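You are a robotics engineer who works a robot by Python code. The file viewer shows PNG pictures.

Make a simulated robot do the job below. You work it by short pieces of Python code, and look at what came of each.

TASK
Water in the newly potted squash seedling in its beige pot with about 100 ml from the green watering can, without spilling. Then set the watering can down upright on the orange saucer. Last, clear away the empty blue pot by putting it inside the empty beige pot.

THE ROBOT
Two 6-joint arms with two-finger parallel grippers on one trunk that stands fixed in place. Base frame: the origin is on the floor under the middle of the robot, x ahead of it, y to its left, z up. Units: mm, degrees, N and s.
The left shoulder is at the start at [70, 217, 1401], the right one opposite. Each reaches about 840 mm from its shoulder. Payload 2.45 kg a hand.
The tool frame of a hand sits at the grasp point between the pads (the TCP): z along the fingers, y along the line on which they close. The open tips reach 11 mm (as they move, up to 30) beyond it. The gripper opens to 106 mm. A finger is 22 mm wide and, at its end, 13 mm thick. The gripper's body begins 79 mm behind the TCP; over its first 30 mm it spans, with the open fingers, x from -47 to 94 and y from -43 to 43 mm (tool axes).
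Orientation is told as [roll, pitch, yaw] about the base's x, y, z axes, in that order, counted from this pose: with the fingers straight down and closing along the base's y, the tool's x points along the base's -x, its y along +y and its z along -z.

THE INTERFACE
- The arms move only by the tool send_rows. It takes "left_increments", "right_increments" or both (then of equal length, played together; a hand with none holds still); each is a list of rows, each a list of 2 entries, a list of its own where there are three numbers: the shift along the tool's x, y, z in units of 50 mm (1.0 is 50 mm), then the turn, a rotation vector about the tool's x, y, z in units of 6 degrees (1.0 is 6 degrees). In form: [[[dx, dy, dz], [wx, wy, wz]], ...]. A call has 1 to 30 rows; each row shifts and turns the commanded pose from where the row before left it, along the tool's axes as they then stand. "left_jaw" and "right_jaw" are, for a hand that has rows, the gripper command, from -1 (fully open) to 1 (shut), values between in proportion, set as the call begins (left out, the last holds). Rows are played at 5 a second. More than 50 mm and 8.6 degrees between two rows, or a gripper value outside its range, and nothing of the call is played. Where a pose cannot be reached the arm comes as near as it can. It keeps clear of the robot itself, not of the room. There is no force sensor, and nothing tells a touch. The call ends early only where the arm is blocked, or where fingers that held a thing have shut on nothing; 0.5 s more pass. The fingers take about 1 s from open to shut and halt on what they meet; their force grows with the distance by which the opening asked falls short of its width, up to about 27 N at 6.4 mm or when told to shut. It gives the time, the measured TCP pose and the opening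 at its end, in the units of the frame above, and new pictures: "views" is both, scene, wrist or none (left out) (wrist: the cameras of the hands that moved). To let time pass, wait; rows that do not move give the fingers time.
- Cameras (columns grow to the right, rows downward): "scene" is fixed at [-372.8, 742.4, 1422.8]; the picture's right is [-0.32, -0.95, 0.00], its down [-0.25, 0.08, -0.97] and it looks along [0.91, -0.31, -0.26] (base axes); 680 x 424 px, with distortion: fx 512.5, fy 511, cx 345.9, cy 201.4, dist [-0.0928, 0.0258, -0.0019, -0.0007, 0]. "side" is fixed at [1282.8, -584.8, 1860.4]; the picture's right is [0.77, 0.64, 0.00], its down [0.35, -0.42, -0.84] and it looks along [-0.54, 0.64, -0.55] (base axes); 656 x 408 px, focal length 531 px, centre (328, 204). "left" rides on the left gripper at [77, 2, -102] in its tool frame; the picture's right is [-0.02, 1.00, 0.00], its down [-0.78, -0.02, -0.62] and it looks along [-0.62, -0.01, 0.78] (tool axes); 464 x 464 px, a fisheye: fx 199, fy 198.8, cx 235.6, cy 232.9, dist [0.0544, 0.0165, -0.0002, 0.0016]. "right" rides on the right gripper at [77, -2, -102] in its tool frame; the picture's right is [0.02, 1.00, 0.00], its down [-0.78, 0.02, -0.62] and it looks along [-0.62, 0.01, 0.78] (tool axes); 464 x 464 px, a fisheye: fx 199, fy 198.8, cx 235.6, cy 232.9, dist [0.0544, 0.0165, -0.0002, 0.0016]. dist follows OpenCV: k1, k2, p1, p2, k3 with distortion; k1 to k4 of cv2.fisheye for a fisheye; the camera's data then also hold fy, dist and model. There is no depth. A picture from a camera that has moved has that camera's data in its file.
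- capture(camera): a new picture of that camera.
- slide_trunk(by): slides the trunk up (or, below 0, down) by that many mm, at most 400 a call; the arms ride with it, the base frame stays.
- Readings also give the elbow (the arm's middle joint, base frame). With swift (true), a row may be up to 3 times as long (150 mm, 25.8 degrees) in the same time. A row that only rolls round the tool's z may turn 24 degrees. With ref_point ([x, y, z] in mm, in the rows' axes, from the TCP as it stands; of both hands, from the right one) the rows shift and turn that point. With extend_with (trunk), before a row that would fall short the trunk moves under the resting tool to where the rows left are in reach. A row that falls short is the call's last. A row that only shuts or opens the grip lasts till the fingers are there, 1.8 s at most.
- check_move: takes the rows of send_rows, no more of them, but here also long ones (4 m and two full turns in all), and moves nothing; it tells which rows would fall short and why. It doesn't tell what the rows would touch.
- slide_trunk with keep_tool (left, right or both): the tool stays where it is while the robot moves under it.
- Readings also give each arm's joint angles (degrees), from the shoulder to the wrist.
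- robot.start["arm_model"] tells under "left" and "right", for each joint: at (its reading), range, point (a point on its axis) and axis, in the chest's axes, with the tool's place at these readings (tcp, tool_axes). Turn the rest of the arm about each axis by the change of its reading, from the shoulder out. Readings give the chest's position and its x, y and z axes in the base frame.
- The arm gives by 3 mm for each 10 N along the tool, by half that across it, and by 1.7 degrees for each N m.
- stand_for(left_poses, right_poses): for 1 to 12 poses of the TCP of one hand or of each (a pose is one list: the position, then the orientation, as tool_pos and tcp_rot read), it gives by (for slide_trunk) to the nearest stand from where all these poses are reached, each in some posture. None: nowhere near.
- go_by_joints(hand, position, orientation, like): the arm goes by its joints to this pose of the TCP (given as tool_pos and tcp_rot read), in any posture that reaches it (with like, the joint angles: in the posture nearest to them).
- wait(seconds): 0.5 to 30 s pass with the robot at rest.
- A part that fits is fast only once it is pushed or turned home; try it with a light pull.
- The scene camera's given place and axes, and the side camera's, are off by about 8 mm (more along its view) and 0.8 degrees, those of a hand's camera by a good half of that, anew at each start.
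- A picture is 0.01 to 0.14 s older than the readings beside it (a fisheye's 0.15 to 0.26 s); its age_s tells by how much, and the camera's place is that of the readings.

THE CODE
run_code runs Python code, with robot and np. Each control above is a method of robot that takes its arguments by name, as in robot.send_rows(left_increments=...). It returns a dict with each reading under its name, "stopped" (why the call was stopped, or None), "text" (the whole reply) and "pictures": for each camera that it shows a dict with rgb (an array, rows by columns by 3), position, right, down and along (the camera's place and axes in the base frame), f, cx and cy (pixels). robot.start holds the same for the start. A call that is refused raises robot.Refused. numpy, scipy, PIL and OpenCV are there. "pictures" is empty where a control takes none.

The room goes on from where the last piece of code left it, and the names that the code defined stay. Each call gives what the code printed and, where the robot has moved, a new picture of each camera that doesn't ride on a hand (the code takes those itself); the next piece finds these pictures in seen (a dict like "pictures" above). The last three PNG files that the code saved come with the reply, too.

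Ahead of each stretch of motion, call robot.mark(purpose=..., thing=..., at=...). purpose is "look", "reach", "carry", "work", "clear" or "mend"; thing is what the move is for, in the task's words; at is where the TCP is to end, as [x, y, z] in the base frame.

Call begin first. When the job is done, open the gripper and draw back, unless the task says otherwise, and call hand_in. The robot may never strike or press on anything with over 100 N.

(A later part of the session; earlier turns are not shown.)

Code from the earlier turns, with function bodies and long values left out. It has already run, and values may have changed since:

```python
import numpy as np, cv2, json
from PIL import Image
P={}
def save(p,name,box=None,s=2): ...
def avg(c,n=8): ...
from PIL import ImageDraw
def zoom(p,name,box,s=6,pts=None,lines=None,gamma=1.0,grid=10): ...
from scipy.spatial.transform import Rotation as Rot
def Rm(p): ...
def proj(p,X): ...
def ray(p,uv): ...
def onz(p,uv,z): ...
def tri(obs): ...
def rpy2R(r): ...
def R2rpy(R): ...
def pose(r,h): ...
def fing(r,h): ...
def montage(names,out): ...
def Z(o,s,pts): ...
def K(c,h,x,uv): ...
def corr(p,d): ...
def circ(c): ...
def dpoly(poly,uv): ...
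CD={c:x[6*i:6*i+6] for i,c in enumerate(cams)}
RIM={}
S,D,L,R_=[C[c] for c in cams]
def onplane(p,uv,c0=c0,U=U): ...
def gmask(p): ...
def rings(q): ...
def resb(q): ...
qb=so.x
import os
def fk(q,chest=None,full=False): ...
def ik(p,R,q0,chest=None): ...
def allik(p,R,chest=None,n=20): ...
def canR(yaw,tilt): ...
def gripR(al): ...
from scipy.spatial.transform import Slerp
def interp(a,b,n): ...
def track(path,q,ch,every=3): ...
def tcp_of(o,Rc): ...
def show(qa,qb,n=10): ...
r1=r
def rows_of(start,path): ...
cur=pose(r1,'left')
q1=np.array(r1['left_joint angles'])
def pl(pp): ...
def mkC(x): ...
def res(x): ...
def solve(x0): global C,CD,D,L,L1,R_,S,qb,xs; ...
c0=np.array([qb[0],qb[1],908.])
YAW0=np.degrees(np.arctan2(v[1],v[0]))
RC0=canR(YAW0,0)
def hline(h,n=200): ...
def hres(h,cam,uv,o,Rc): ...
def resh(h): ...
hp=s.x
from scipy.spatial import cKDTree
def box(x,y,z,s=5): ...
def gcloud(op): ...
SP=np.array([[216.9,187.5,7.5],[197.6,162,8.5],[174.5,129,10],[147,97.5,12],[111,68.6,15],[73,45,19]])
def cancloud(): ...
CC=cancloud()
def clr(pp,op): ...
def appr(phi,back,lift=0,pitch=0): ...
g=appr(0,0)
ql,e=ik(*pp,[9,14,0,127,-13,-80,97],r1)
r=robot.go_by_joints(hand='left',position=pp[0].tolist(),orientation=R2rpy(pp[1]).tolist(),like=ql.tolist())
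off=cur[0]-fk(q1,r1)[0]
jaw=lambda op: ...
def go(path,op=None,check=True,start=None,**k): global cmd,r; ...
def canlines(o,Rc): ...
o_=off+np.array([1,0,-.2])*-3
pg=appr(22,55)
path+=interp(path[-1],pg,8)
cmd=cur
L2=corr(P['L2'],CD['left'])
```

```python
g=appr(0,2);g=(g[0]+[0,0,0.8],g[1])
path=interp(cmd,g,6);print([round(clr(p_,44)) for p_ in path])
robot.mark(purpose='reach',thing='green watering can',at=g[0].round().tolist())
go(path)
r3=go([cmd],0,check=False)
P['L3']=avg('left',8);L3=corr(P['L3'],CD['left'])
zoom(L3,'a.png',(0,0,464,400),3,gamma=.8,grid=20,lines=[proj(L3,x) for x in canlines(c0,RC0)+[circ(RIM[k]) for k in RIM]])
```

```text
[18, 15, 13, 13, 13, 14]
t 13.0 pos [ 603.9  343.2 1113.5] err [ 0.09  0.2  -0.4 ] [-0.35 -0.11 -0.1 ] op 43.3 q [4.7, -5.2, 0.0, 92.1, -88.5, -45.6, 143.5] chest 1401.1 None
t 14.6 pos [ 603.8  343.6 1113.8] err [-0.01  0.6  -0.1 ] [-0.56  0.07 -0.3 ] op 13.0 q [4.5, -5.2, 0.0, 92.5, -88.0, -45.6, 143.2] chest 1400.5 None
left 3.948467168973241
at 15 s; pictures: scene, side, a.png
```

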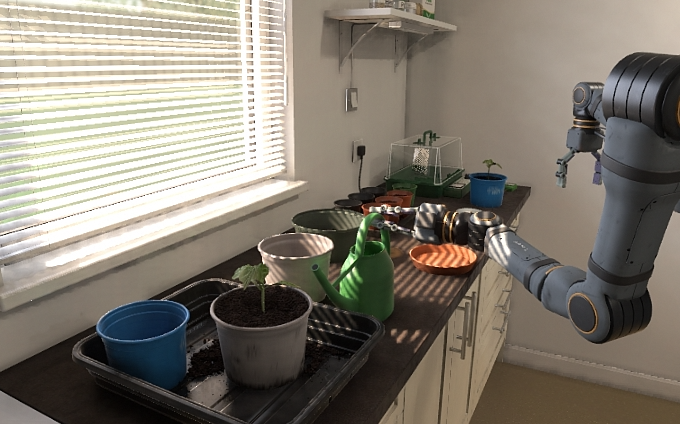

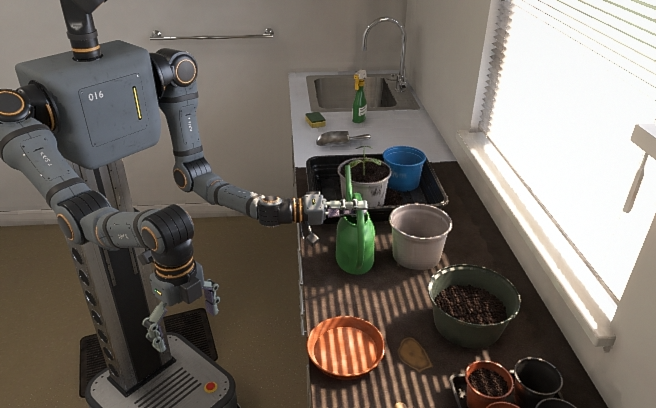

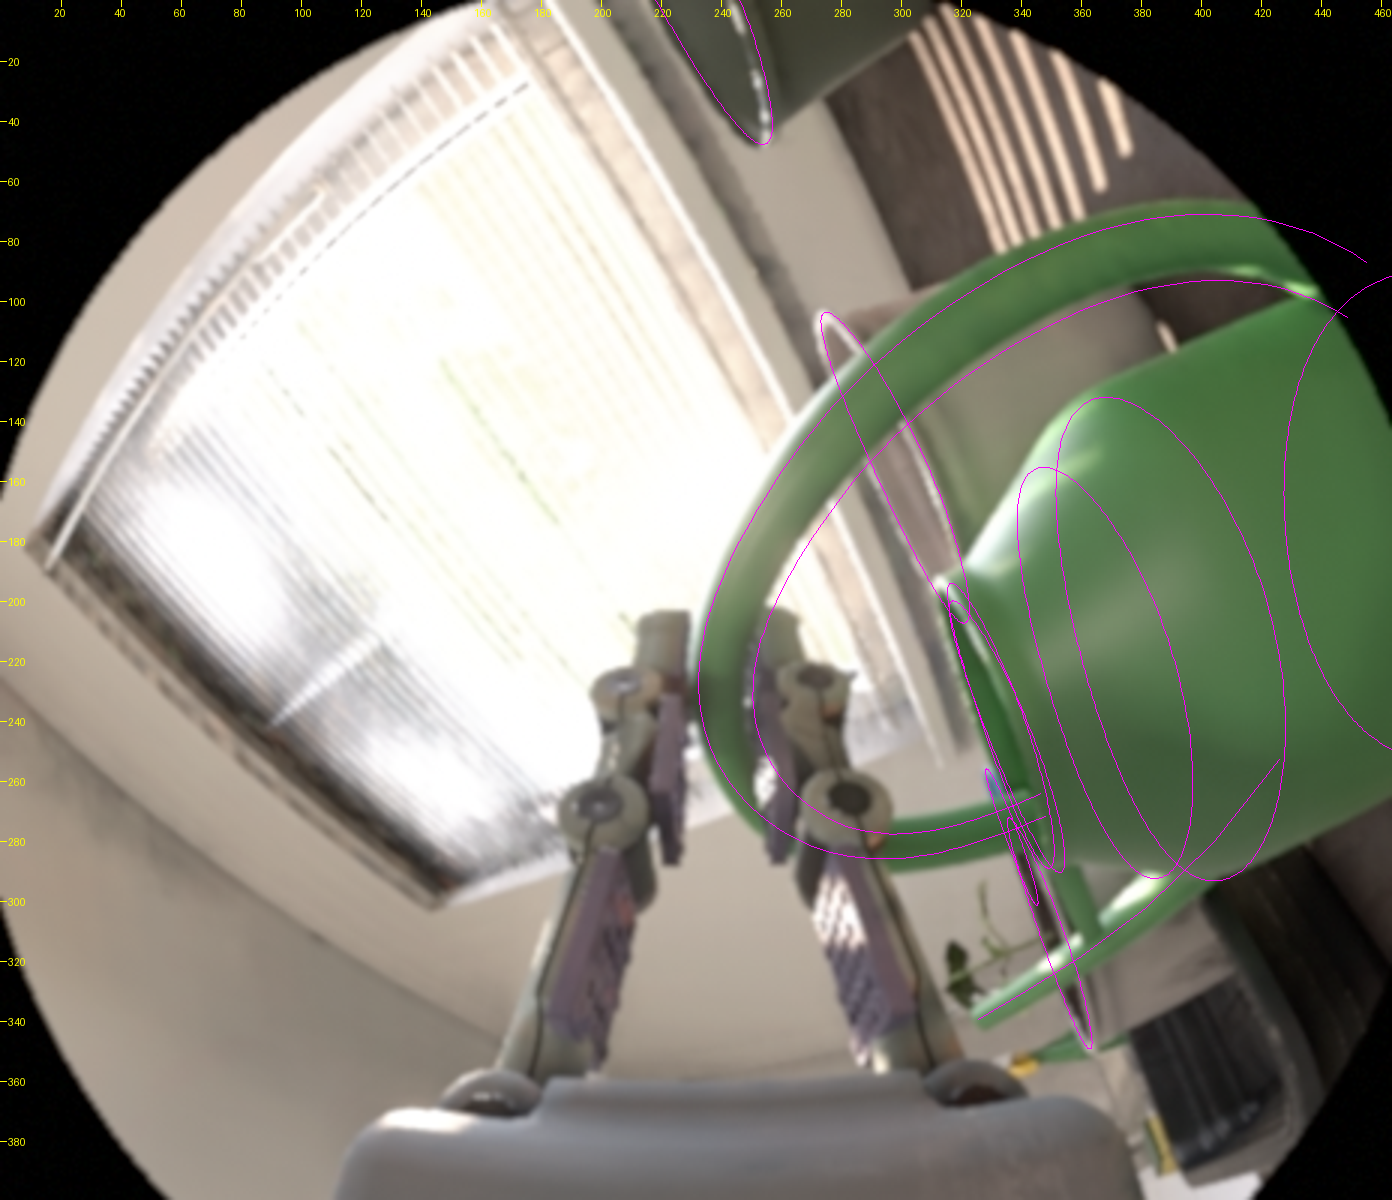

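```python
TIP=np.array([216.9,0,187.5])
p3,R3=pose(r3,'left')
G=RC0.T@(p3-c0);GR=RC0.T@R3;print(G)
def can_of(pp): Rc=pp[1]@GR.T;return (pp[0]-Rc@G,Rc)
def ease(n): t=np.linspace(0,1,n+1)[1:];return t*t*(3-2*t)
def einterp(a,b,n):
    sl=Slerp([0,1],Rot.from_matrix([a[1],b[1]]));return [(a[0]+(b[0]-a[0])*t,sl(t).as_matrix()) for t in ease(n)]
up=tcp_of(c0+[2,-4,65],canR(YAW0-2,8))
robot.mark(purpose='carry',thing='green watering can',at=[542,408,1268])
r4=go(einterp(cmd,up,9))
P['L4']=avg('left',8);L4=corr(P['L4'],CD['left'])
o,Rc=can_of(pose(r4,'left'))
zoom(L4,'a.png',(200,40,464,400),3,gamma=.8,grid=20,lines=[proj(L4,x) for x in canlines(o,Rc)+[circ(RIM['seed'])]])
S4=corr(avg('scene',2),CD['scene'])
zoom(S4,'b.png',(200,150,460,350),4,gamma=.8,grid=20,lines=[proj(S4,x) for x in canlines(o,Rc)+[circ(RIM['seed'])]])
```

```text
[-49.57  11.59 205.8 ]
t 16.8 pos [ 586.7  359.3 1183.5] err [ 2.39 -0.58 -0.2 ] [-0.08 -0.19  0.1 ] op 13.0 q [2.1, -2.0, 0.0, 108.2, -71.2, -46.8, 132.2] chest 1400.5 None
left 4.054430559303693
scene 0.39428239456159825
at 17 s; pictures: scene, side, a.png, b.png
```

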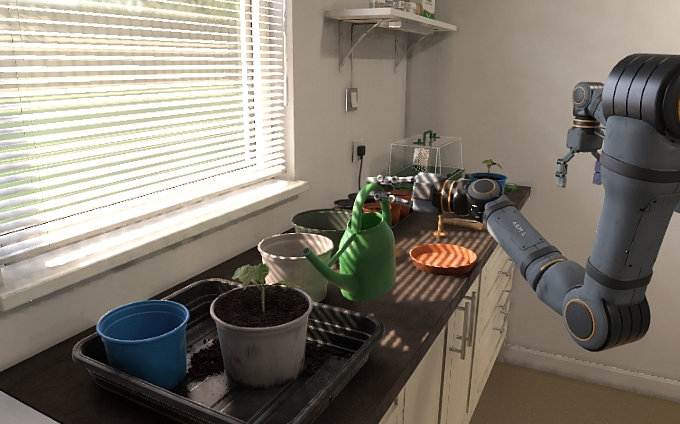

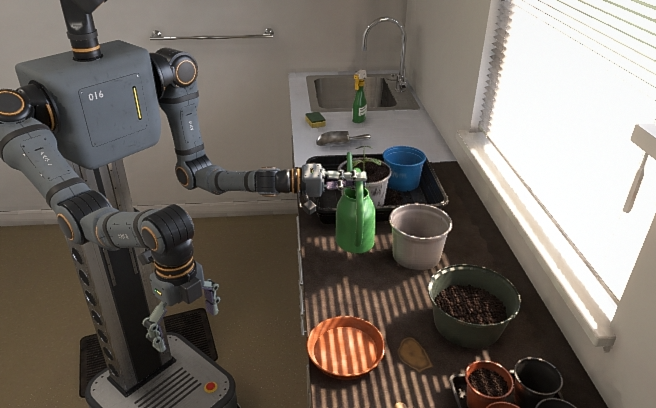

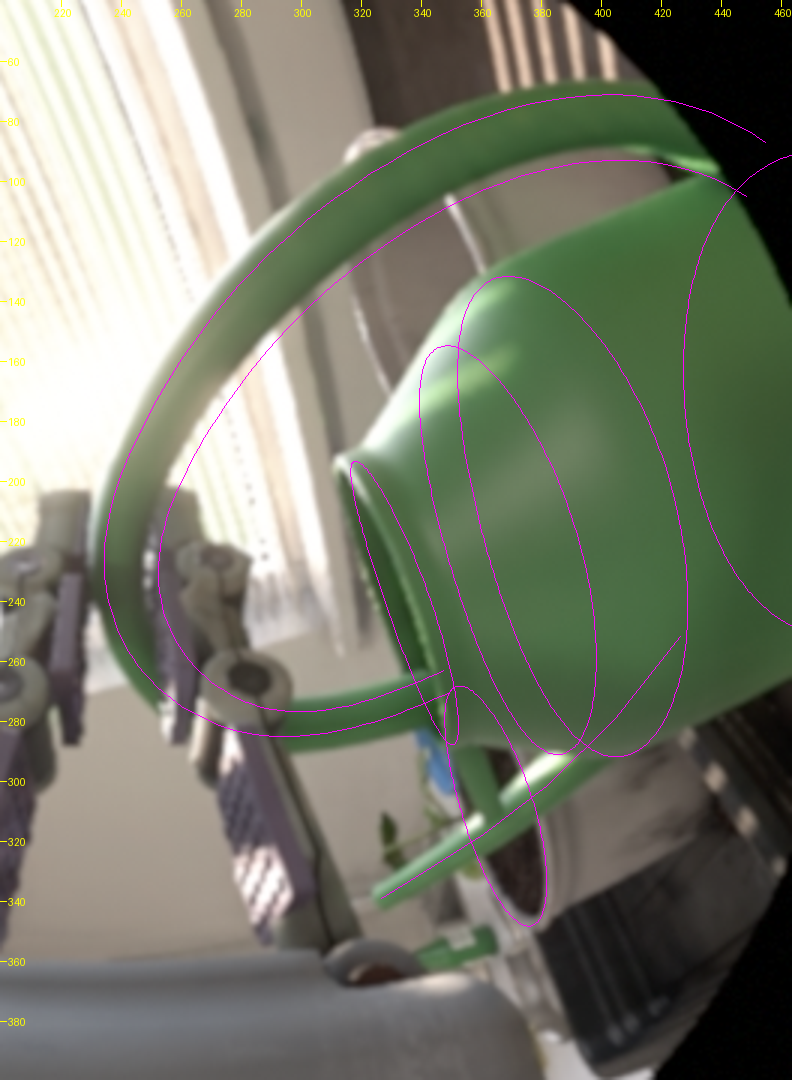

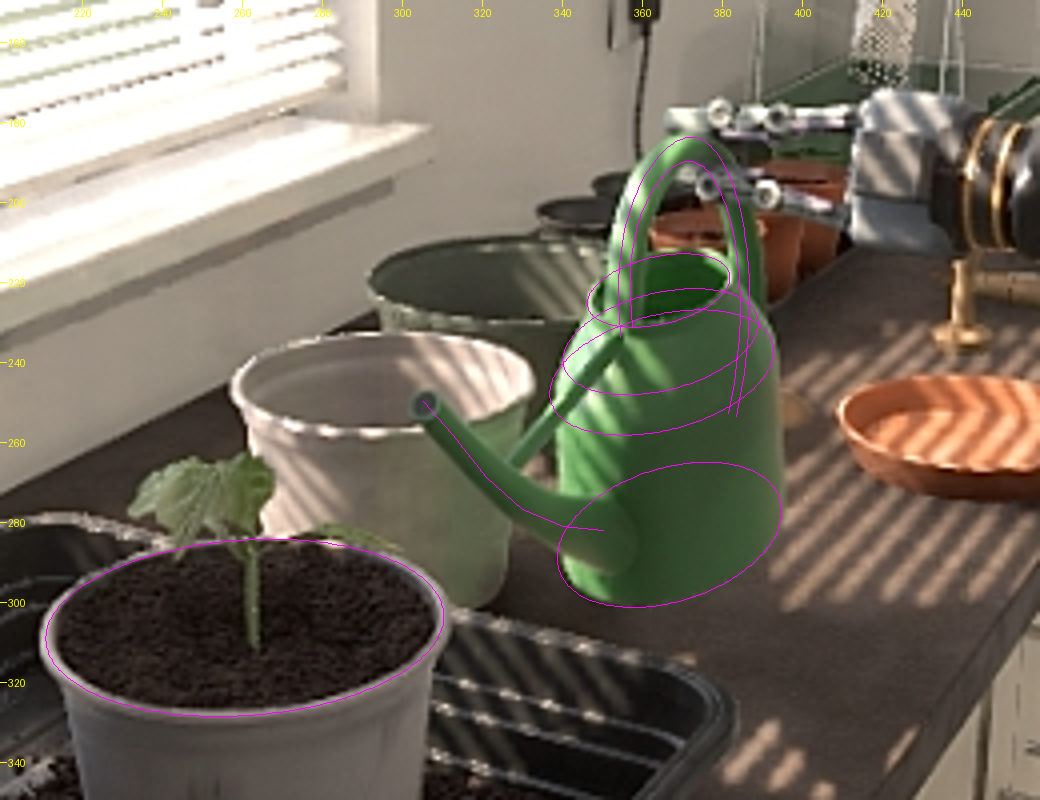

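```python
gx,gz=np.meshgrid(np.arange(-80,80,.25)+.125,np.arange(2.5,147,.25)+.125)
sc=np.interp(gz,[0,5,102,119,147],[.98,1.035,1,.87,.63]);A_=qb[2]*sc-1.8;B_=qb[3]*sc-1.8
W=2*B_*np.sqrt(np.clip(1-(gx/A_)**2,0,None))*.0625/1000
def Vol(t,dl=0):
    t=np.radians(t);hh=-gx*np.sin(t)+gz*np.cos(t);lip=-TIP[0]*np.sin(t)+TIP[2]*np.cos(t)+dl
    return W[hh<lip].sum()
print('V0',W[gz<32.7].sum(),'cap',W.sum())
for t in np.arange(30,42,1.): print(t,round(Vol(t)),round(Vol(t,-6)))
TP=np.array([452,597,1082.]);YP=118
def pourpose(t,tp=TP,yaw=YP): Rc=canR(yaw,t);return tcp_of(tp-Rc@TIP,Rc)
o,Rc=can_of(cmd);tp0=o+Rc@TIP;print(tp0)
path=[pourpose(8+(31-8)*s,tp0+(TP-tp0)*np.array([s,s,s**2]),YAW0-2+(YP-YAW0+2)*s) for s in ease(16)]
track(path+[pourpose(34),pourpose(38)],r4['left_joint angles'],r4)
obs=np.vstack([circ(RIM[k]+[0,0,dz,2]) for k in RIM for dz in (2,-15,-30)]+[np.linspace([419,630,1078],[407,569,1070],20)+[dx,0,0] for dx in(-13,0,13)])
otree=cKDTree(obs)
print([round(otree.query(CC@can_of(p_)[1].T+can_of(p_)[0])[0].min()) for p_ in path+[pourpose(38)]])
print([round((CC@can_of(p_)[1].T+can_of(p_)[0])[:,2].min()) for p_ in path+[pourpose(38)]])
print(tri([(S,(381,326)),(D,(311,208)),(L,(218,141))]))
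```

```text
V0 376.3705425908129 cap 1565.8172816150181
30.0 733 649
31.0 671 585
32.0 607 521
33.0 542 459
34.0 479 400
35.0 420 345
36.0 364 295
37.0 313 249
38.0 266 207
39.0 223 170
40.0 185 138
41.0 151 109
[ 413.58  558.07 1128.49]
0 [ 584.  360. 1185.] [  3.  -1.   0. 107. -70. -47. 133.] 0.0 elb [ 113.  210. 1105.] wr [ 426.  211. 1187.]
3 [ 579.  362. 1199.] [  1.   1.   0. 111. -65. -46. 132.] 0.0 elb [ 107.  221. 1104.] wr [ 416.  220. 1201.]
6 [ 570.  368. 1218.] [ -1.   7.   0. 117. -55. -47. 133.] 0.0 elb [  95.  252. 1105.] wr [ 397.  237. 1220.]
9 [ 558.  380. 1231.] [ -4.  18.   0. 122. -44. -50. 141.] 0.0 elb [  77.  307. 1116.] wr [ 376.  262. 1233.]
12 [ 549.  392. 1235.] [ -9.  31.   0. 125. -38. -51. 154.] 0.0 elb [  60.  368. 1144.] wr [ 359.  286. 1237.]
15 [ 545.  398. 1235.] [-11.  37.   0. 126. -37. -52. 161.] 0.0 elb [  54.  396. 1163.] wr [ 353.  297. 1237.]
17 [ 535.  416. 1260.] [-11.  47.   0. 128. -31. -59. 172.] 8.8 elb [  61.  435. 1198.] wr [ 350.  305. 1264.]
[12, 12, 12, 12, 11, 10, 8, 6, 4, 2, 1, 1, 0, 1, 1, 1, 1]
[963, 965, 968, 972, 976, 980, 983, 987, 989, 991, 992, 993, 993, 993, 993, 993, 1020]
(array([392.5, 425.9, 979.5]), [[0.0, -1.3], [4.0, 0.1], [-2.8, -3.5]])
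at 17 s; pictures: none, as the robot has not moved
```

```python
RIM.pop('mouth',None)
obs=np.vstack([circ(RIM[k]+[0,0,dz,2]) for k in RIM for dz in (2,-15,-30)]+[np.linspace([419,630,1078],[407,569,1070],20)+[dx,0,0] for dx in(-13,0,13)])
otree=cKDTree(obs)
cclr=lambda p_:round(otree.query(CC@can_of(p_)[1].T+can_of(p_)[0])[0].min())
for dz in (0,60,-100):
  ch={'chest position':np.array(r4['chest position'])+[0,0,dz],'chest axes':r4['chest axes']}
  for yaw,tp in [(100,[452,592,1085]),(108,[452,592,1085]),(115,[452,592,1085]),(122,[452,592,1085]),(125,[450,588,1100]),(118,[450,588,1100]),(130,[440,585,1100])]:
    out=[]
    for t in (35,40):
        q,e=ik(*pourpose(t,np.array(tp,float),yaw),[-9,31,0,125,-38,-51,154],ch);out.append((q.round().tolist(),round(e)))
    print(dz,yaw,tp,out,cclr(pourpose(35,np.array(tp,float),yaw)))
```

```text
0 100 [452, 592, 1085] [([-23.0, 50.0, 0.0, 138.0, -37.0, -57.0, 172.0], 57), ([-19.0, 49.0, 0.0, 139.0, -33.0, -62.0, 172.0], 71)] 22
0 108 [452, 592, 1085] [([-18.0, 50.0, 0.0, 134.0, -34.0, -57.0, 172.0], 29), ([-15.0, 49.0, 0.0, 135.0, -31.0, -62.0, 172.0], 44)] 22
0 115 [452, 592, 1085] [([-15.0, 49.0, 0.0, 130.0, -32.0, -57.0, 172.0], 6), ([-11.0, 48.0, 0.0, 131.0, -30.0, -62.0, 172.0], 22)] 23
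0 122 [452, 592, 1085] [([-6.0, 35.0, 0.0, 125.0, -35.0, -56.0, 161.0], 0), ([-8.0, 46.0, 0.0, 127.0, -30.0, -61.0, 172.0], 1)] 23
0 125 [450, 588, 1100] [([-1.0, 30.0, 0.0, 124.0, -36.0, -58.0, 155.0], 0), ([-2.0, 40.0, 0.0, 126.0, -31.0, -63.0, 165.0], 0)] 30
0 118 [450, 588, 1100] [([-11.0, 47.0, 0.0, 130.0, -30.0, -59.0, 168.0], 0), ([-9.0, 50.0, 0.0, 131.0, -27.0, -64.0, 172.0], 12)] 30
0 130 [440, 585, 1100] [([3.0, 24.0, 0.0, 121.0, -41.0, -60.0, 152.0], 0), ([2.0, 32.0, 0.0, 124.0, -36.0, -64.0, 159.0], 0)] 25
60 100 [452, 592, 1085] [([-27.0, 42.0, 0.0, 132.0, -43.0, -47.0, 172.0], 51), ([-24.0, 42.0, 0.0, 134.0, -39.0, -52.0, 172.0], 67)] 22
60 108 [452, 592, 1085] [([-22.0, 40.0, 0.0, 128.0, -41.0, -47.0, 172.0], 26), ([-19.0, 41.0, 0.0, 130.0, -38.0, -53.0, 172.0], 41)] 22
60 115 [452, 592, 1085] [([-17.0, 37.0, 0.0, 124.0, -43.0, -47.0, 172.0], 6), ([-15.0, 39.0, 0.0, 126.0, -38.0, -52.0, 172.0], 21)] 23
60 122 [452, 592, 1085] [([-10.0, 27.0, 0.0, 118.0, -46.0, -47.0, 167.0], 0), ([-10.0, 34.0, 0.0, 121.0, -41.0, -52.0, 172.0], 5)] 23
60 125 [450, 588, 1100] [([-6.0, 24.0, 0.0, 118.0, -46.0, -50.0, 162.0], 0), ([-7.0, 32.0, 0.0, 121.0, -41.0, -54.0, 169.0], 0)] 30
60 118 [450, 588, 1100] [([-14.0, 35.0, 0.0, 124.0, -42.0, -49.0, 169.0], 0), ([-13.0, 39.0, 0.0, 126.0, -37.0, -54.0, 172.0], 12)] 30
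60 130 [440, 585, 1100] [([-2.0, 20.0, 0.0, 115.0, -51.0, -52.0, 160.0], 0), ([-3.0, 26.0, 0.0, 118.0, -46.0, -56.0, 166.0], 0)] 25
-100 100 [452, 592, 1085] [([-8.0, 66.0, 0.0, 144.0, -17.0, -74.0, 172.0], 66), ([-1.0, 66.0, 0.0, 144.0, -11.0, -78.0, 172.0], 77)] 22
-100 108 [452, 592, 1085] [([-5.0, 67.0, 0.0, 140.0, -14.0, -73.0, 172.0], 37), ([1.0, 66.0, 0.0, 140.0, -10.0, -76.0, 172.0], 48)] 22
-100 115 [452, 592, 1085] [([-3.0, 67.0, 0.0, 136.0, -13.0, -71.0, 172.0], 12), ([2.0, 65.0, 0.0, 136.0, -10.0, -75.0, 172.0], 24)] 23
-100 122 [452, 592, 1085] [([5.0, 47.0, 0.0, 131.0, -18.0, -70.0, 155.0], 0), ([3.0, 64.0, 0.0, 132.0, -11.0, -73.0, 172.0], 1)] 23
-100 125 [450, 588, 1100] [([12.0, 37.0, 0.0, 129.0, -21.0, -72.0, 145.0], 0), ([11.0, 49.0, 0.0, 131.0, -15.0, -75.0, 157.0], 0)] 30
-100 118 [450, 588, 1100] [([0.0, 69.0, 0.0, 136.0, -10.0, -73.0, 172.0], 1), ([5.0, 67.0, 0.0, 135.0, -7.0, -76.0, 172.0], 13)] 30
-100 130 [440, 585, 1100] [([15.0, 29.0, 0.0, 126.0, -29.0, -72.0, 140.0], 0), ([16.0, 38.0, 0.0, 128.0, -23.0, -76.0, 149.0], 0)] 25
at 17 s; pictures: none, as the robot has not moved
```

```python
TP=np.array([449,595,1084.]);YP=125
def pourpose(t,tp=TP,yaw=YP): Rc=canR(yaw,t);return tcp_of(tp-Rc@TIP,Rc)
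path=[pourpose(8+(30-8)*s,tp0+(TP-tp0)*np.array([s,s,s**1.5]),YAW0-2+(YP-YAW0+2)*s) for s in ease(15)]
cl=[cclr(p_) for p_ in path+[pourpose(38)]];print(cl);assert min(cl)>14
print(robot.check_move(left_increments=rows_of(cmd,path+[pourpose(t) for t in (33,36,39,41)]))['text'])
robot.mark(purpose='carry',thing='green watering can',at=path[-1][0].round().tolist())
r5=go(path)
def look2(n=4):
    global Lk,Sk
    Lk=corr(avg('left',n),CD['left']);Sk=corr(avg('scene',1),CD['scene'])
    zoom(Lk,'t1.png',(290,280,410,380),7,gamma=.7);zoom(Sk,'t2.png',(210,235,330,335),7,gamma=.7)
    montage(['t1.png','t2.png'],'a.png');os.remove('t1.png');os.remove('t2.png')
look2();L5,S5=Lk,Sk
o,Rc=can_of(pose(r,'left'));print(o+Rc@TIP,proj(Lk,o+Rc@TIP),proj(Sk,o+Rc@TIP))
zoom(Lk,'b.png',(200,40,464,400),3,gamma=.8,grid=20,lines=[proj(Lk,x) for x in canlines(o,Rc)+[circ(RIM['seed'])]])
```

```text
[37, 37, 36, 35, 34, 33, 31, 30, 27, 24, 22, 20, 19, 18, 18, 20]
every row is in reach
t 20.2 pos [ 566.1  405.7 1233.5] err [-0.53 -1.11  0.42] [-0.43 -0.18  0.3 ] op 13.0 q [-2.8, 23.6, 0.0, 120.6, -42.2, -53.1, 150.2] chest 1400.7 None
left 4.559872267599463
scene 0.0
[ 446.6   593.56 1085.5 ] [[326.38 340.31]] [[280.73 269.26]]
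at 20 s; pictures: scene, side, a.png, b.png
```

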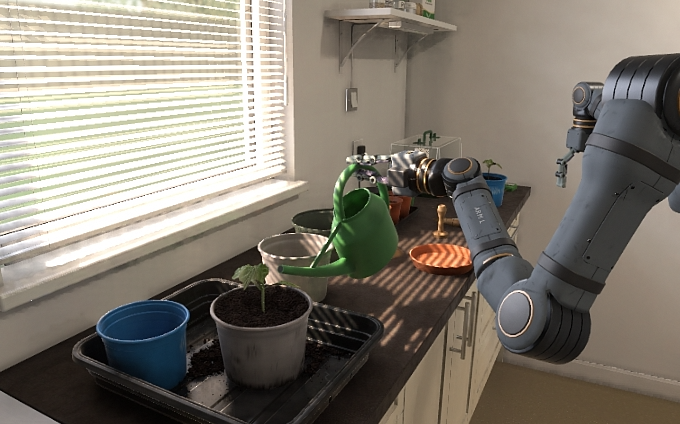

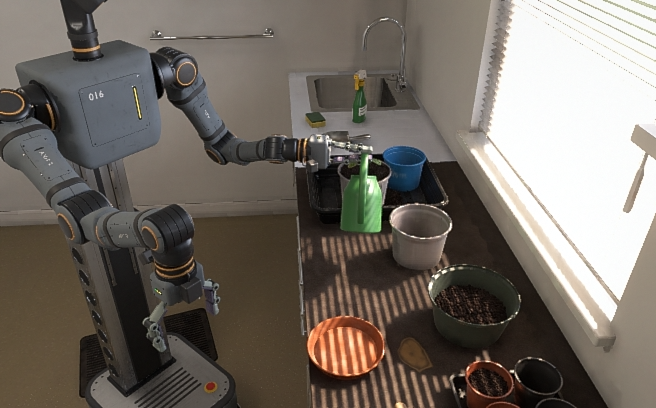

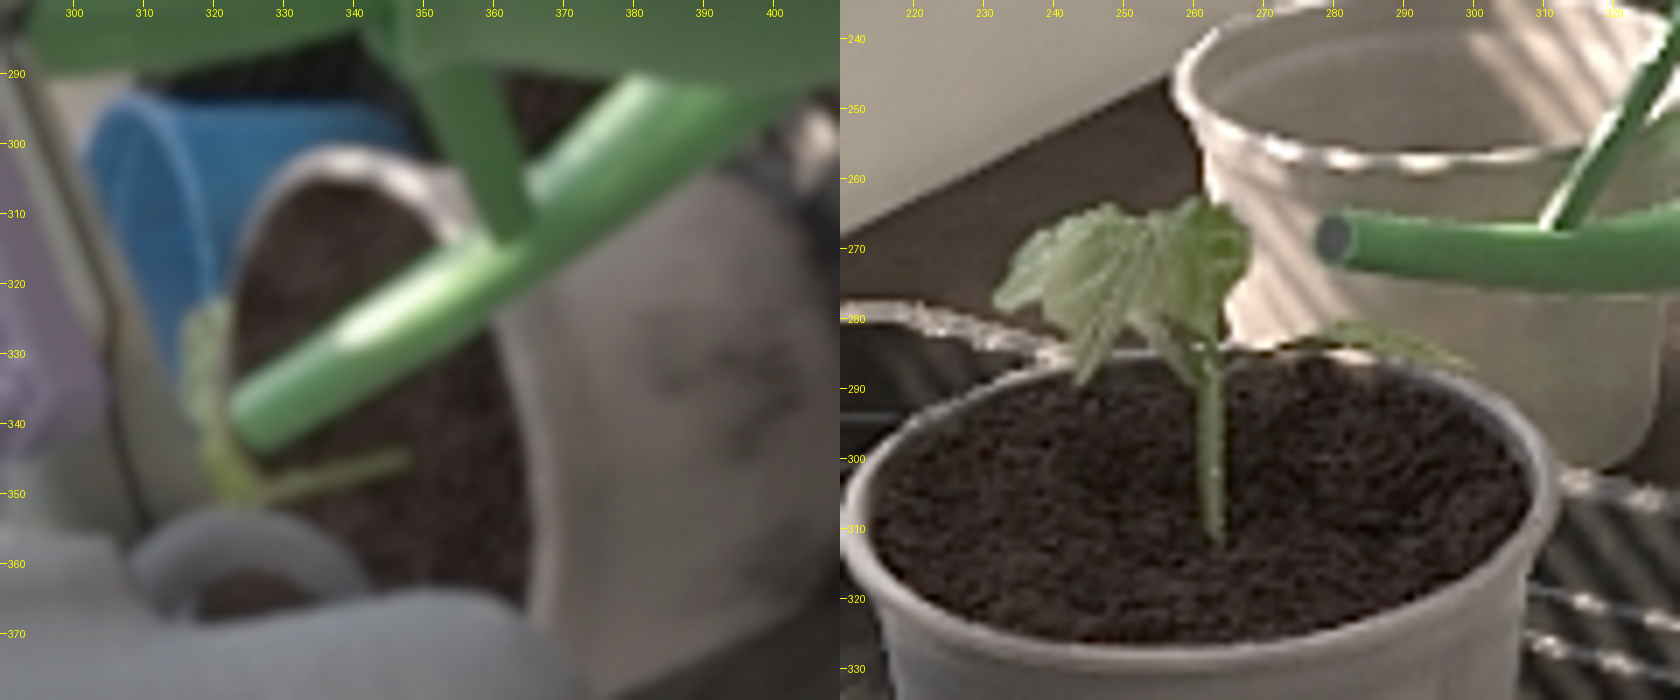

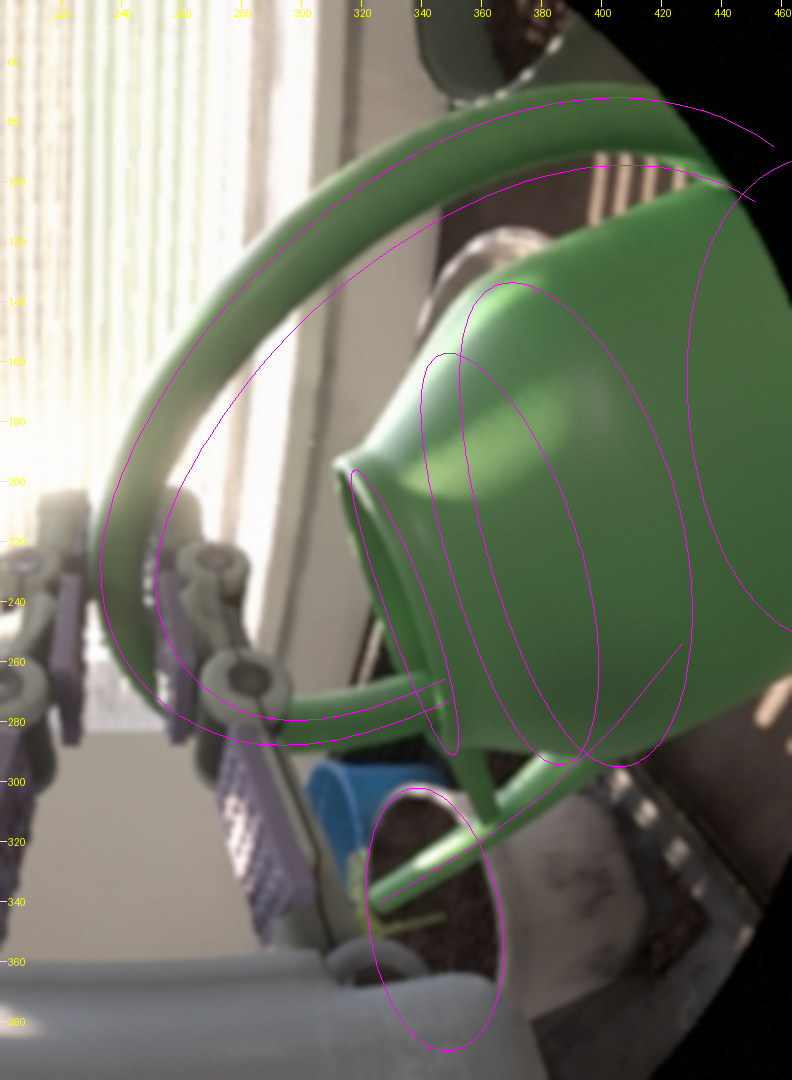

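```python
base=S5['rgb'].astype(float)
def det(p):
    a=p['rgb'].astype(float);k=base[330:380,230:290].mean()/a[330:380,230:290].mean()
    d=np.abs(a*k-base).mean(2)[287:322,250:296];return round(d.max(),1),int((d>12).sum()),round(d[2:12,14:].sum()/10,1)
LOG=[]
def tilt_to(t,n=1):
    global TH,r,cmd
    path=[pourpose(x) for x in np.linspace(TH,t,n+1)[1:]]
    r=robot.send_rows(left_increments=rows_of(cmd,path),views='both');cmd=path[-1];TH=t
    o,Rc=can_of(pose(r,'left'));d=det(r['pictures']['scene'])
    LOG.append((r['clock'],t,r['pictures']));print(r['clock'],t,'meas',round(np.degrees(np.arcsin(-Rc[2,0])),2),o+Rc@TIP,d,r['stopped']);return d
def strip(items,name='a.png',s=6):
    cols=[]
    for ck,t,pp in items:
        zoom(pp['left'],'t1.png',(315,320,375,370),s,gamma=.7);zoom(pp['scene'],'t2.png',(245,258,305,325),s,gamma=.7)
        im=Image.fromarray(np.vstack([np.array(Image.open('t1.png')),np.array(Image.open('t2.png'))]));ImageDraw.Draw(im).text((40,25),f'{ck} {t}',fill='red');cols.append(np.array(im))
    os.remove('t1.png');os.remove('t2.png');Image.fromarray(np.hstack(cols)).save(name)
TH=30
robot.mark(purpose='work',thing='water the squash seedling from the green watering can',at=pourpose(37)[0].round().tolist())
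for t,n in [(31.6,2),(32.7,2),(33.4,1),(34,1),(34.5,1),(35,1),(35.5,1),(36,1)]:
    d=tilt_to(t,n)
    if d[1]>=3: break
strip(LOG[-4:])
```

```text
21.7 31.6 meas 31.5 [ 448.32  594.62 1084.36] (np.float64(5.6), 0, np.float64(30.8)) None
22.5 32.7 meas 32.4 [ 447.52  594.13 1084.42] (np.float64(7.5), 0, np.float64(35.8)) None
23.1 33.4 meas 33.5 [ 449.61  595.19 1082.56] (np.float64(7.2), 0, np.float64(35.0)) None
23.8 34 meas 33.9 [ 447.17  595.36 1083.69] (np.float64(7.7), 0, np.float64(35.1)) None
24.4 34.5 meas 34.4 [ 448.31  593.86 1082.59] (np.float64(8.1), 0, np.float64(35.1)) None
25.2 35 meas 34.7 [ 450.91  595.12 1085.83] (np.float64(7.8), 0, np.float64(34.6)) None
25.9 35.5 meas 35.2 [ 447.75  595.57 1085.84] (np.float64(11.4), 0, np.float64(35.4)) None
26.5 36 meas 35.7 [ 448.19  594.07 1084.69] (np.float64(14.1), 3, np.float64(35.8)) None
at 27 s; pictures: scene, side, a.png
```

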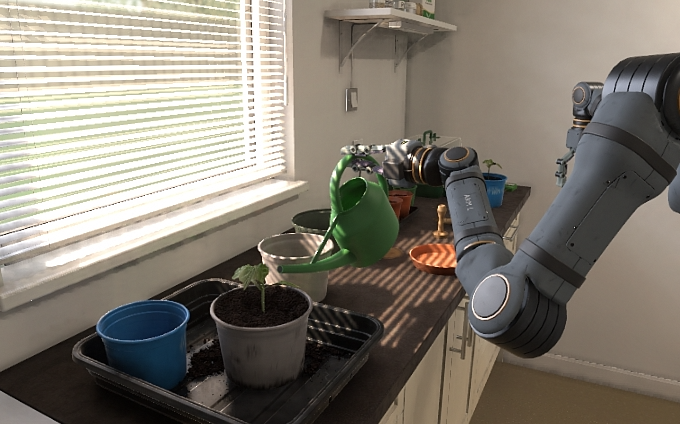

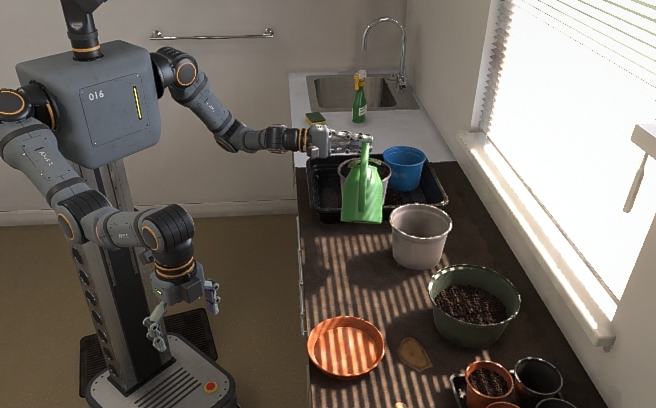

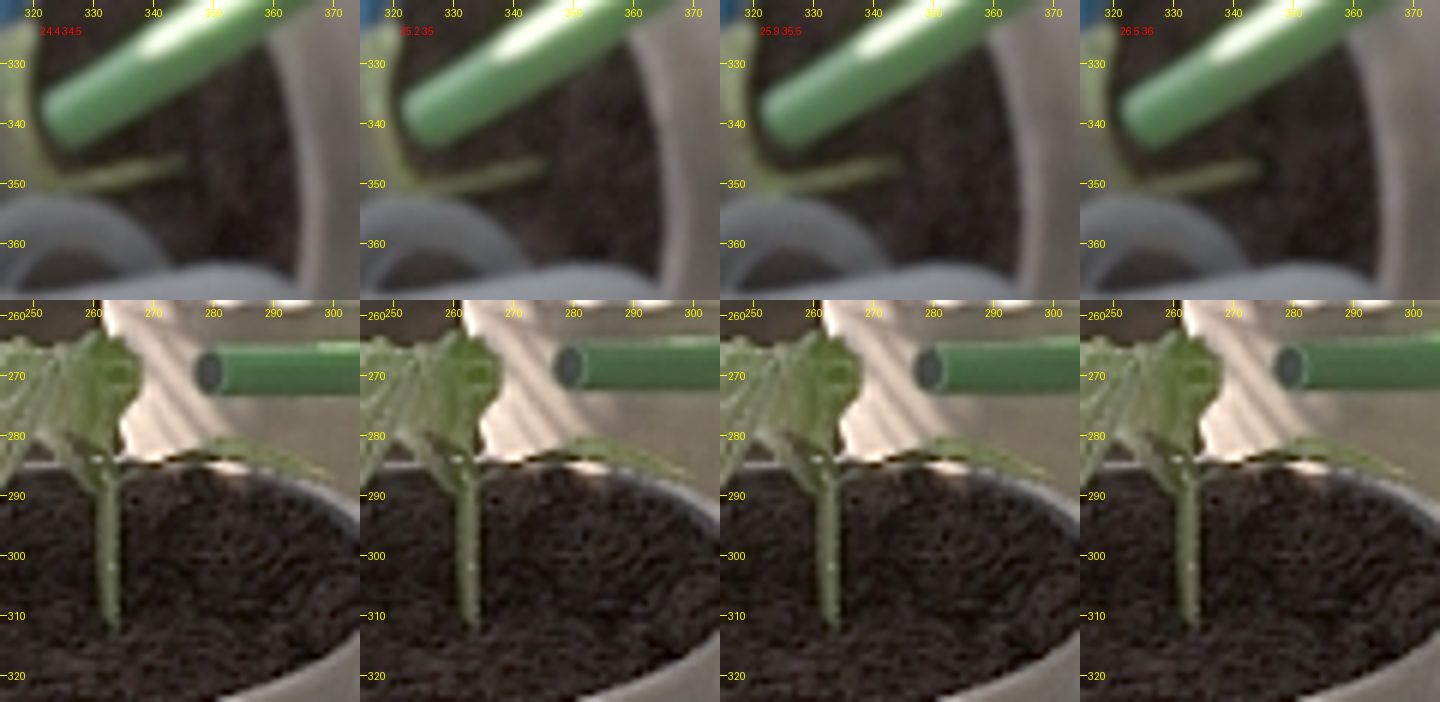

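```python
a=robot.capture(camera='scene');print(a.get('clock'),a['text'][:200])
look2()
d=np.clip(128+4*(Sk['rgb'].astype(float)-base),0,255).astype(np.uint8)
zoom({'rgb':d},'t1.png',(200,230,420,400),4);zoom(Sk,'t2.png',(300,140,420,290),5,gamma=.6);montage(['t1.png','t2.png'],'b.png');os.remove('t1.png');os.remove('t2.png')
```

```text
None taken
left 1.9414066345644052
scene 0.0
at 27 s; pictures: a.png, b.png
```

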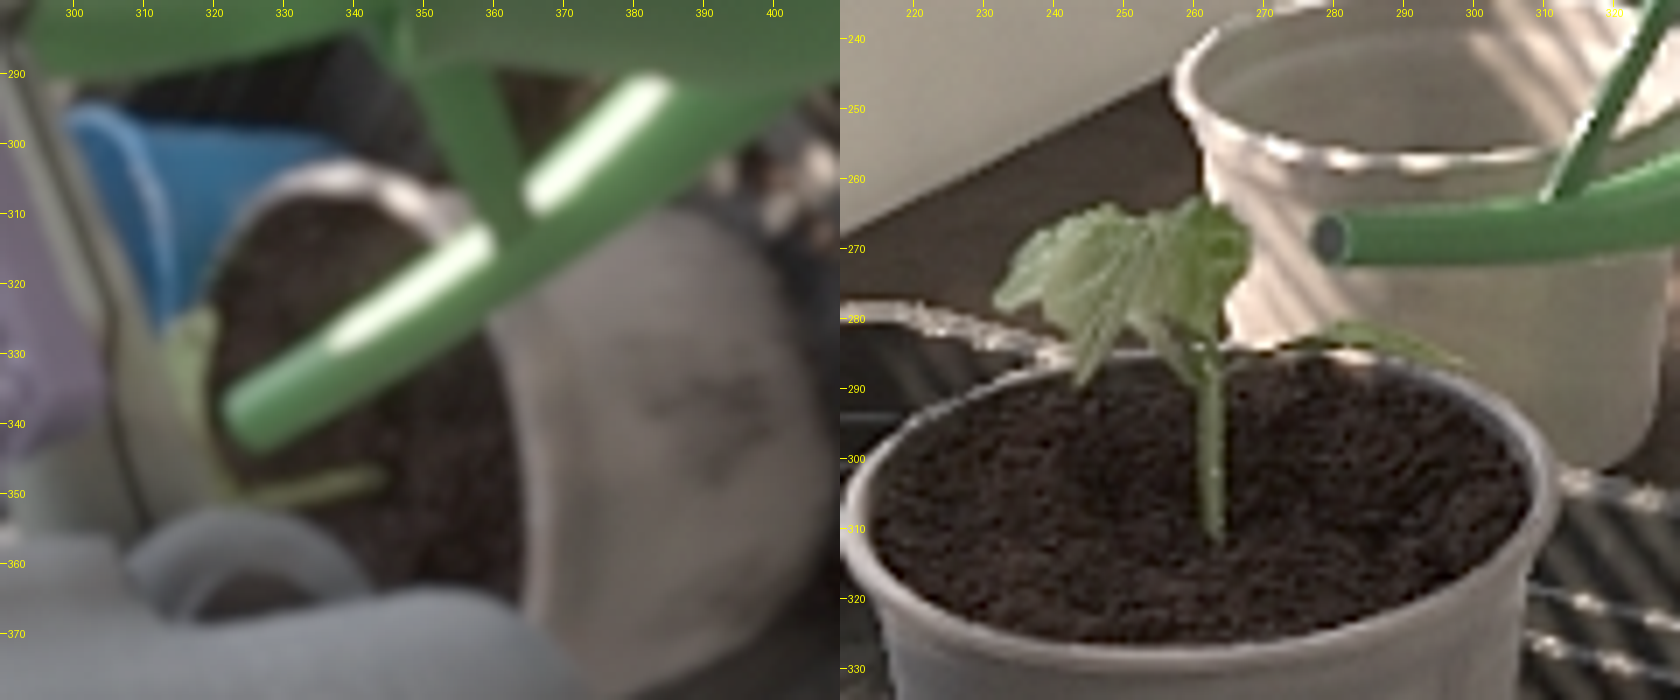

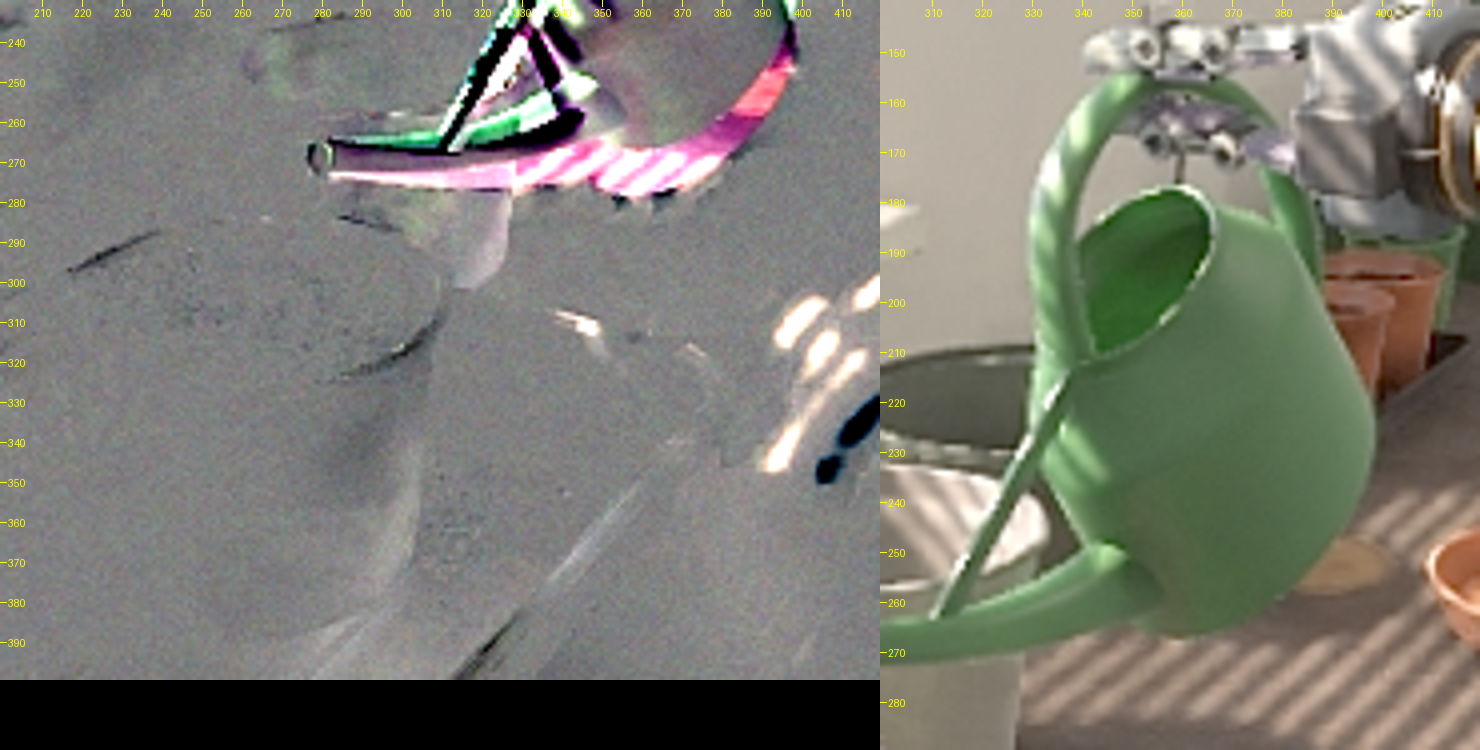

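```python
base=Sk['rgb'].astype(float);DRY=Sk
for t in (36.5,37,37.5,38):
    d=tilt_to(t)
    if d[1]>=2: break
strip(LOG[-4:])
```

```text
27.2 36.5 meas 36.5 [ 447.95  593.8  1084.48] (np.float64(6.8), 0, np.float64(31.1)) None
27.9 37 meas 36.7 [ 449.91  595.05 1083.65] (np.float64(150.5), 36, np.float64(76.4)) None
at 28 s; pictures: scene, side, a.png
```

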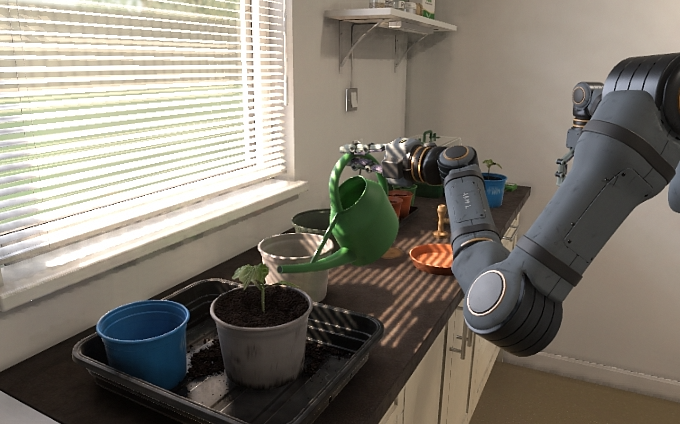

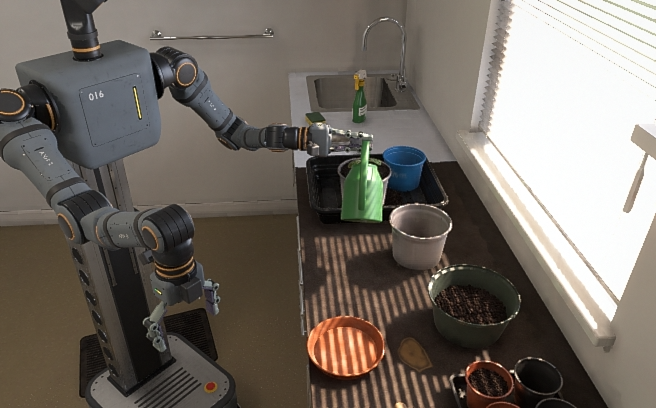

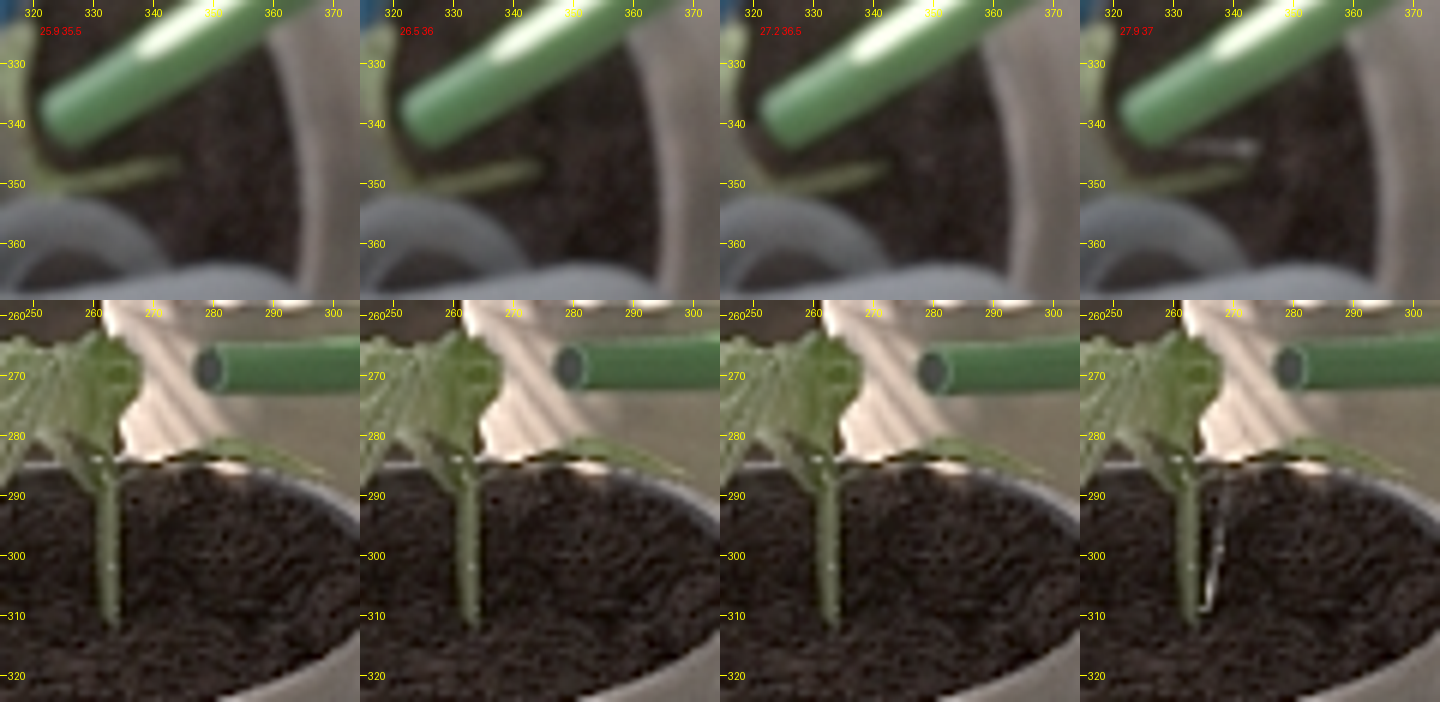

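```python
print(det(seen['scene']))
now={c:robot.capture(camera=c)['pictures'][c] for c in('scene','left')};print(det(now['scene']));n0=len(LOG);LOG.append(('pre',37,now))
tilt_to(38.7,4)
def watch(dt):
    global r
    r=robot.wait(seconds=dt);pp={c:robot.capture(camera=c)['pictures'][c] for c in('scene','left')};d=det(pp['scene'])
    o,Rc=can_of(pose(r,'left'));LOG.append((r['clock'],TH,pp));print(r['clock'],round(np.degrees(np.arcsin(-Rc[2,0])),2),d);return d
for i in range(3): watch(1.0)
strip(LOG[n0:],s=5)
```

```text
(np.float64(7.3), 0, np.float64(30.9))
(np.float64(7.3), 0, np.float64(30.5))
29.2 38.7 meas 38.7 [ 448.26  595.02 1082.56] (np.float64(124.8), 194, np.float64(391.7)) None
30.7 38.6 (np.float64(117.9), 199, np.float64(364.4))
32.7 38.8 (np.float64(111.1), 208, np.float64(383.2))
34.7 38.8 (np.float64(129.5), 184, np.float64(310.5))
at 36 s; pictures: scene, side, a.png
```

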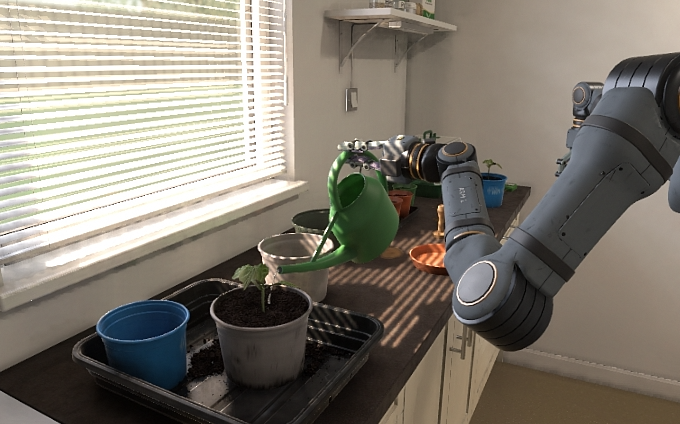

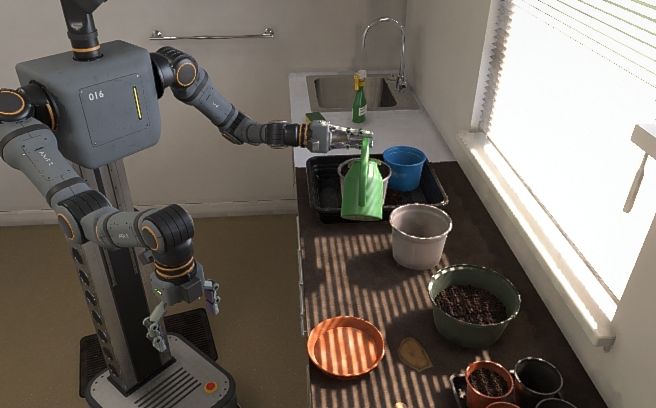

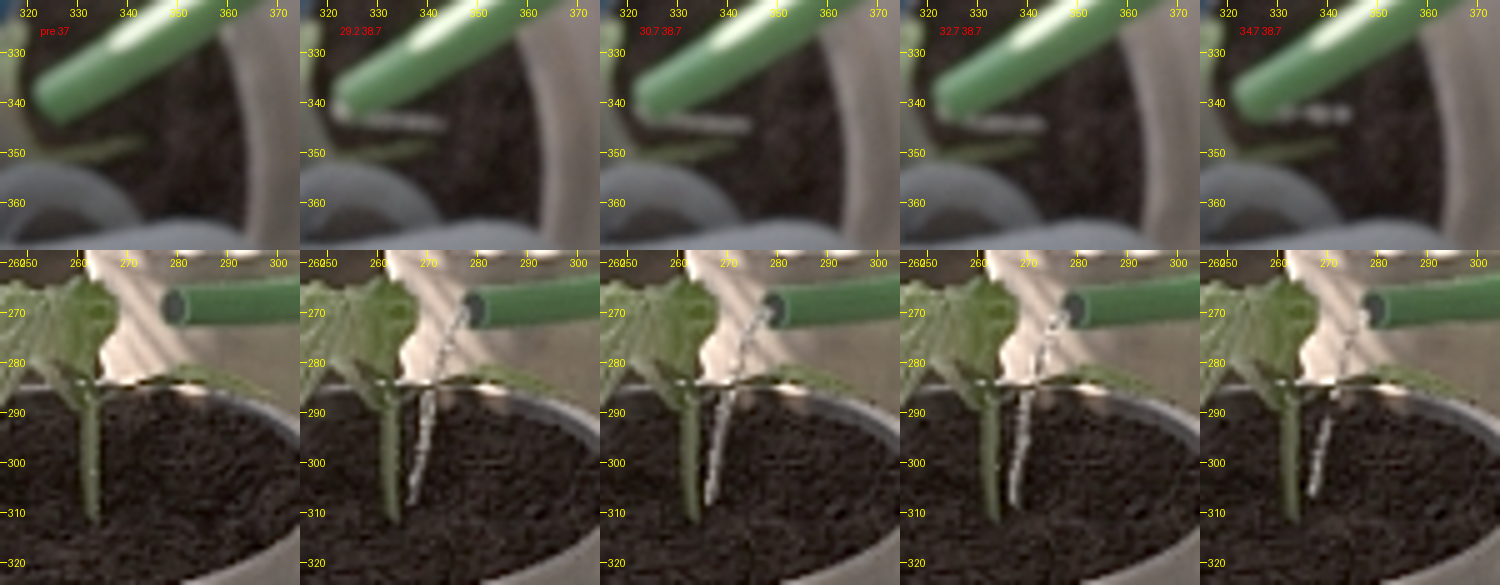

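```python
n1=len(LOG)
for i in range(5):
    d=watch(1.0)
    if d[1]<5: break
strip(LOG[n1:],s=5)
```

```text
40.2 38.8 (np.float64(47.2), 157, np.float64(214.2))
42.3 38.8 (np.float64(46.5), 153, np.float64(211.1))
44.3 38.8 (np.float64(44.9), 157, np.float64(212.6))
46.3 38.8 (np.float64(44.9), 160, np.float64(213.4))
48.4 38.8 (np.float64(44.6), 160, np.float64(211.3))
at 49 s; pictures: scene, side, a.png
```

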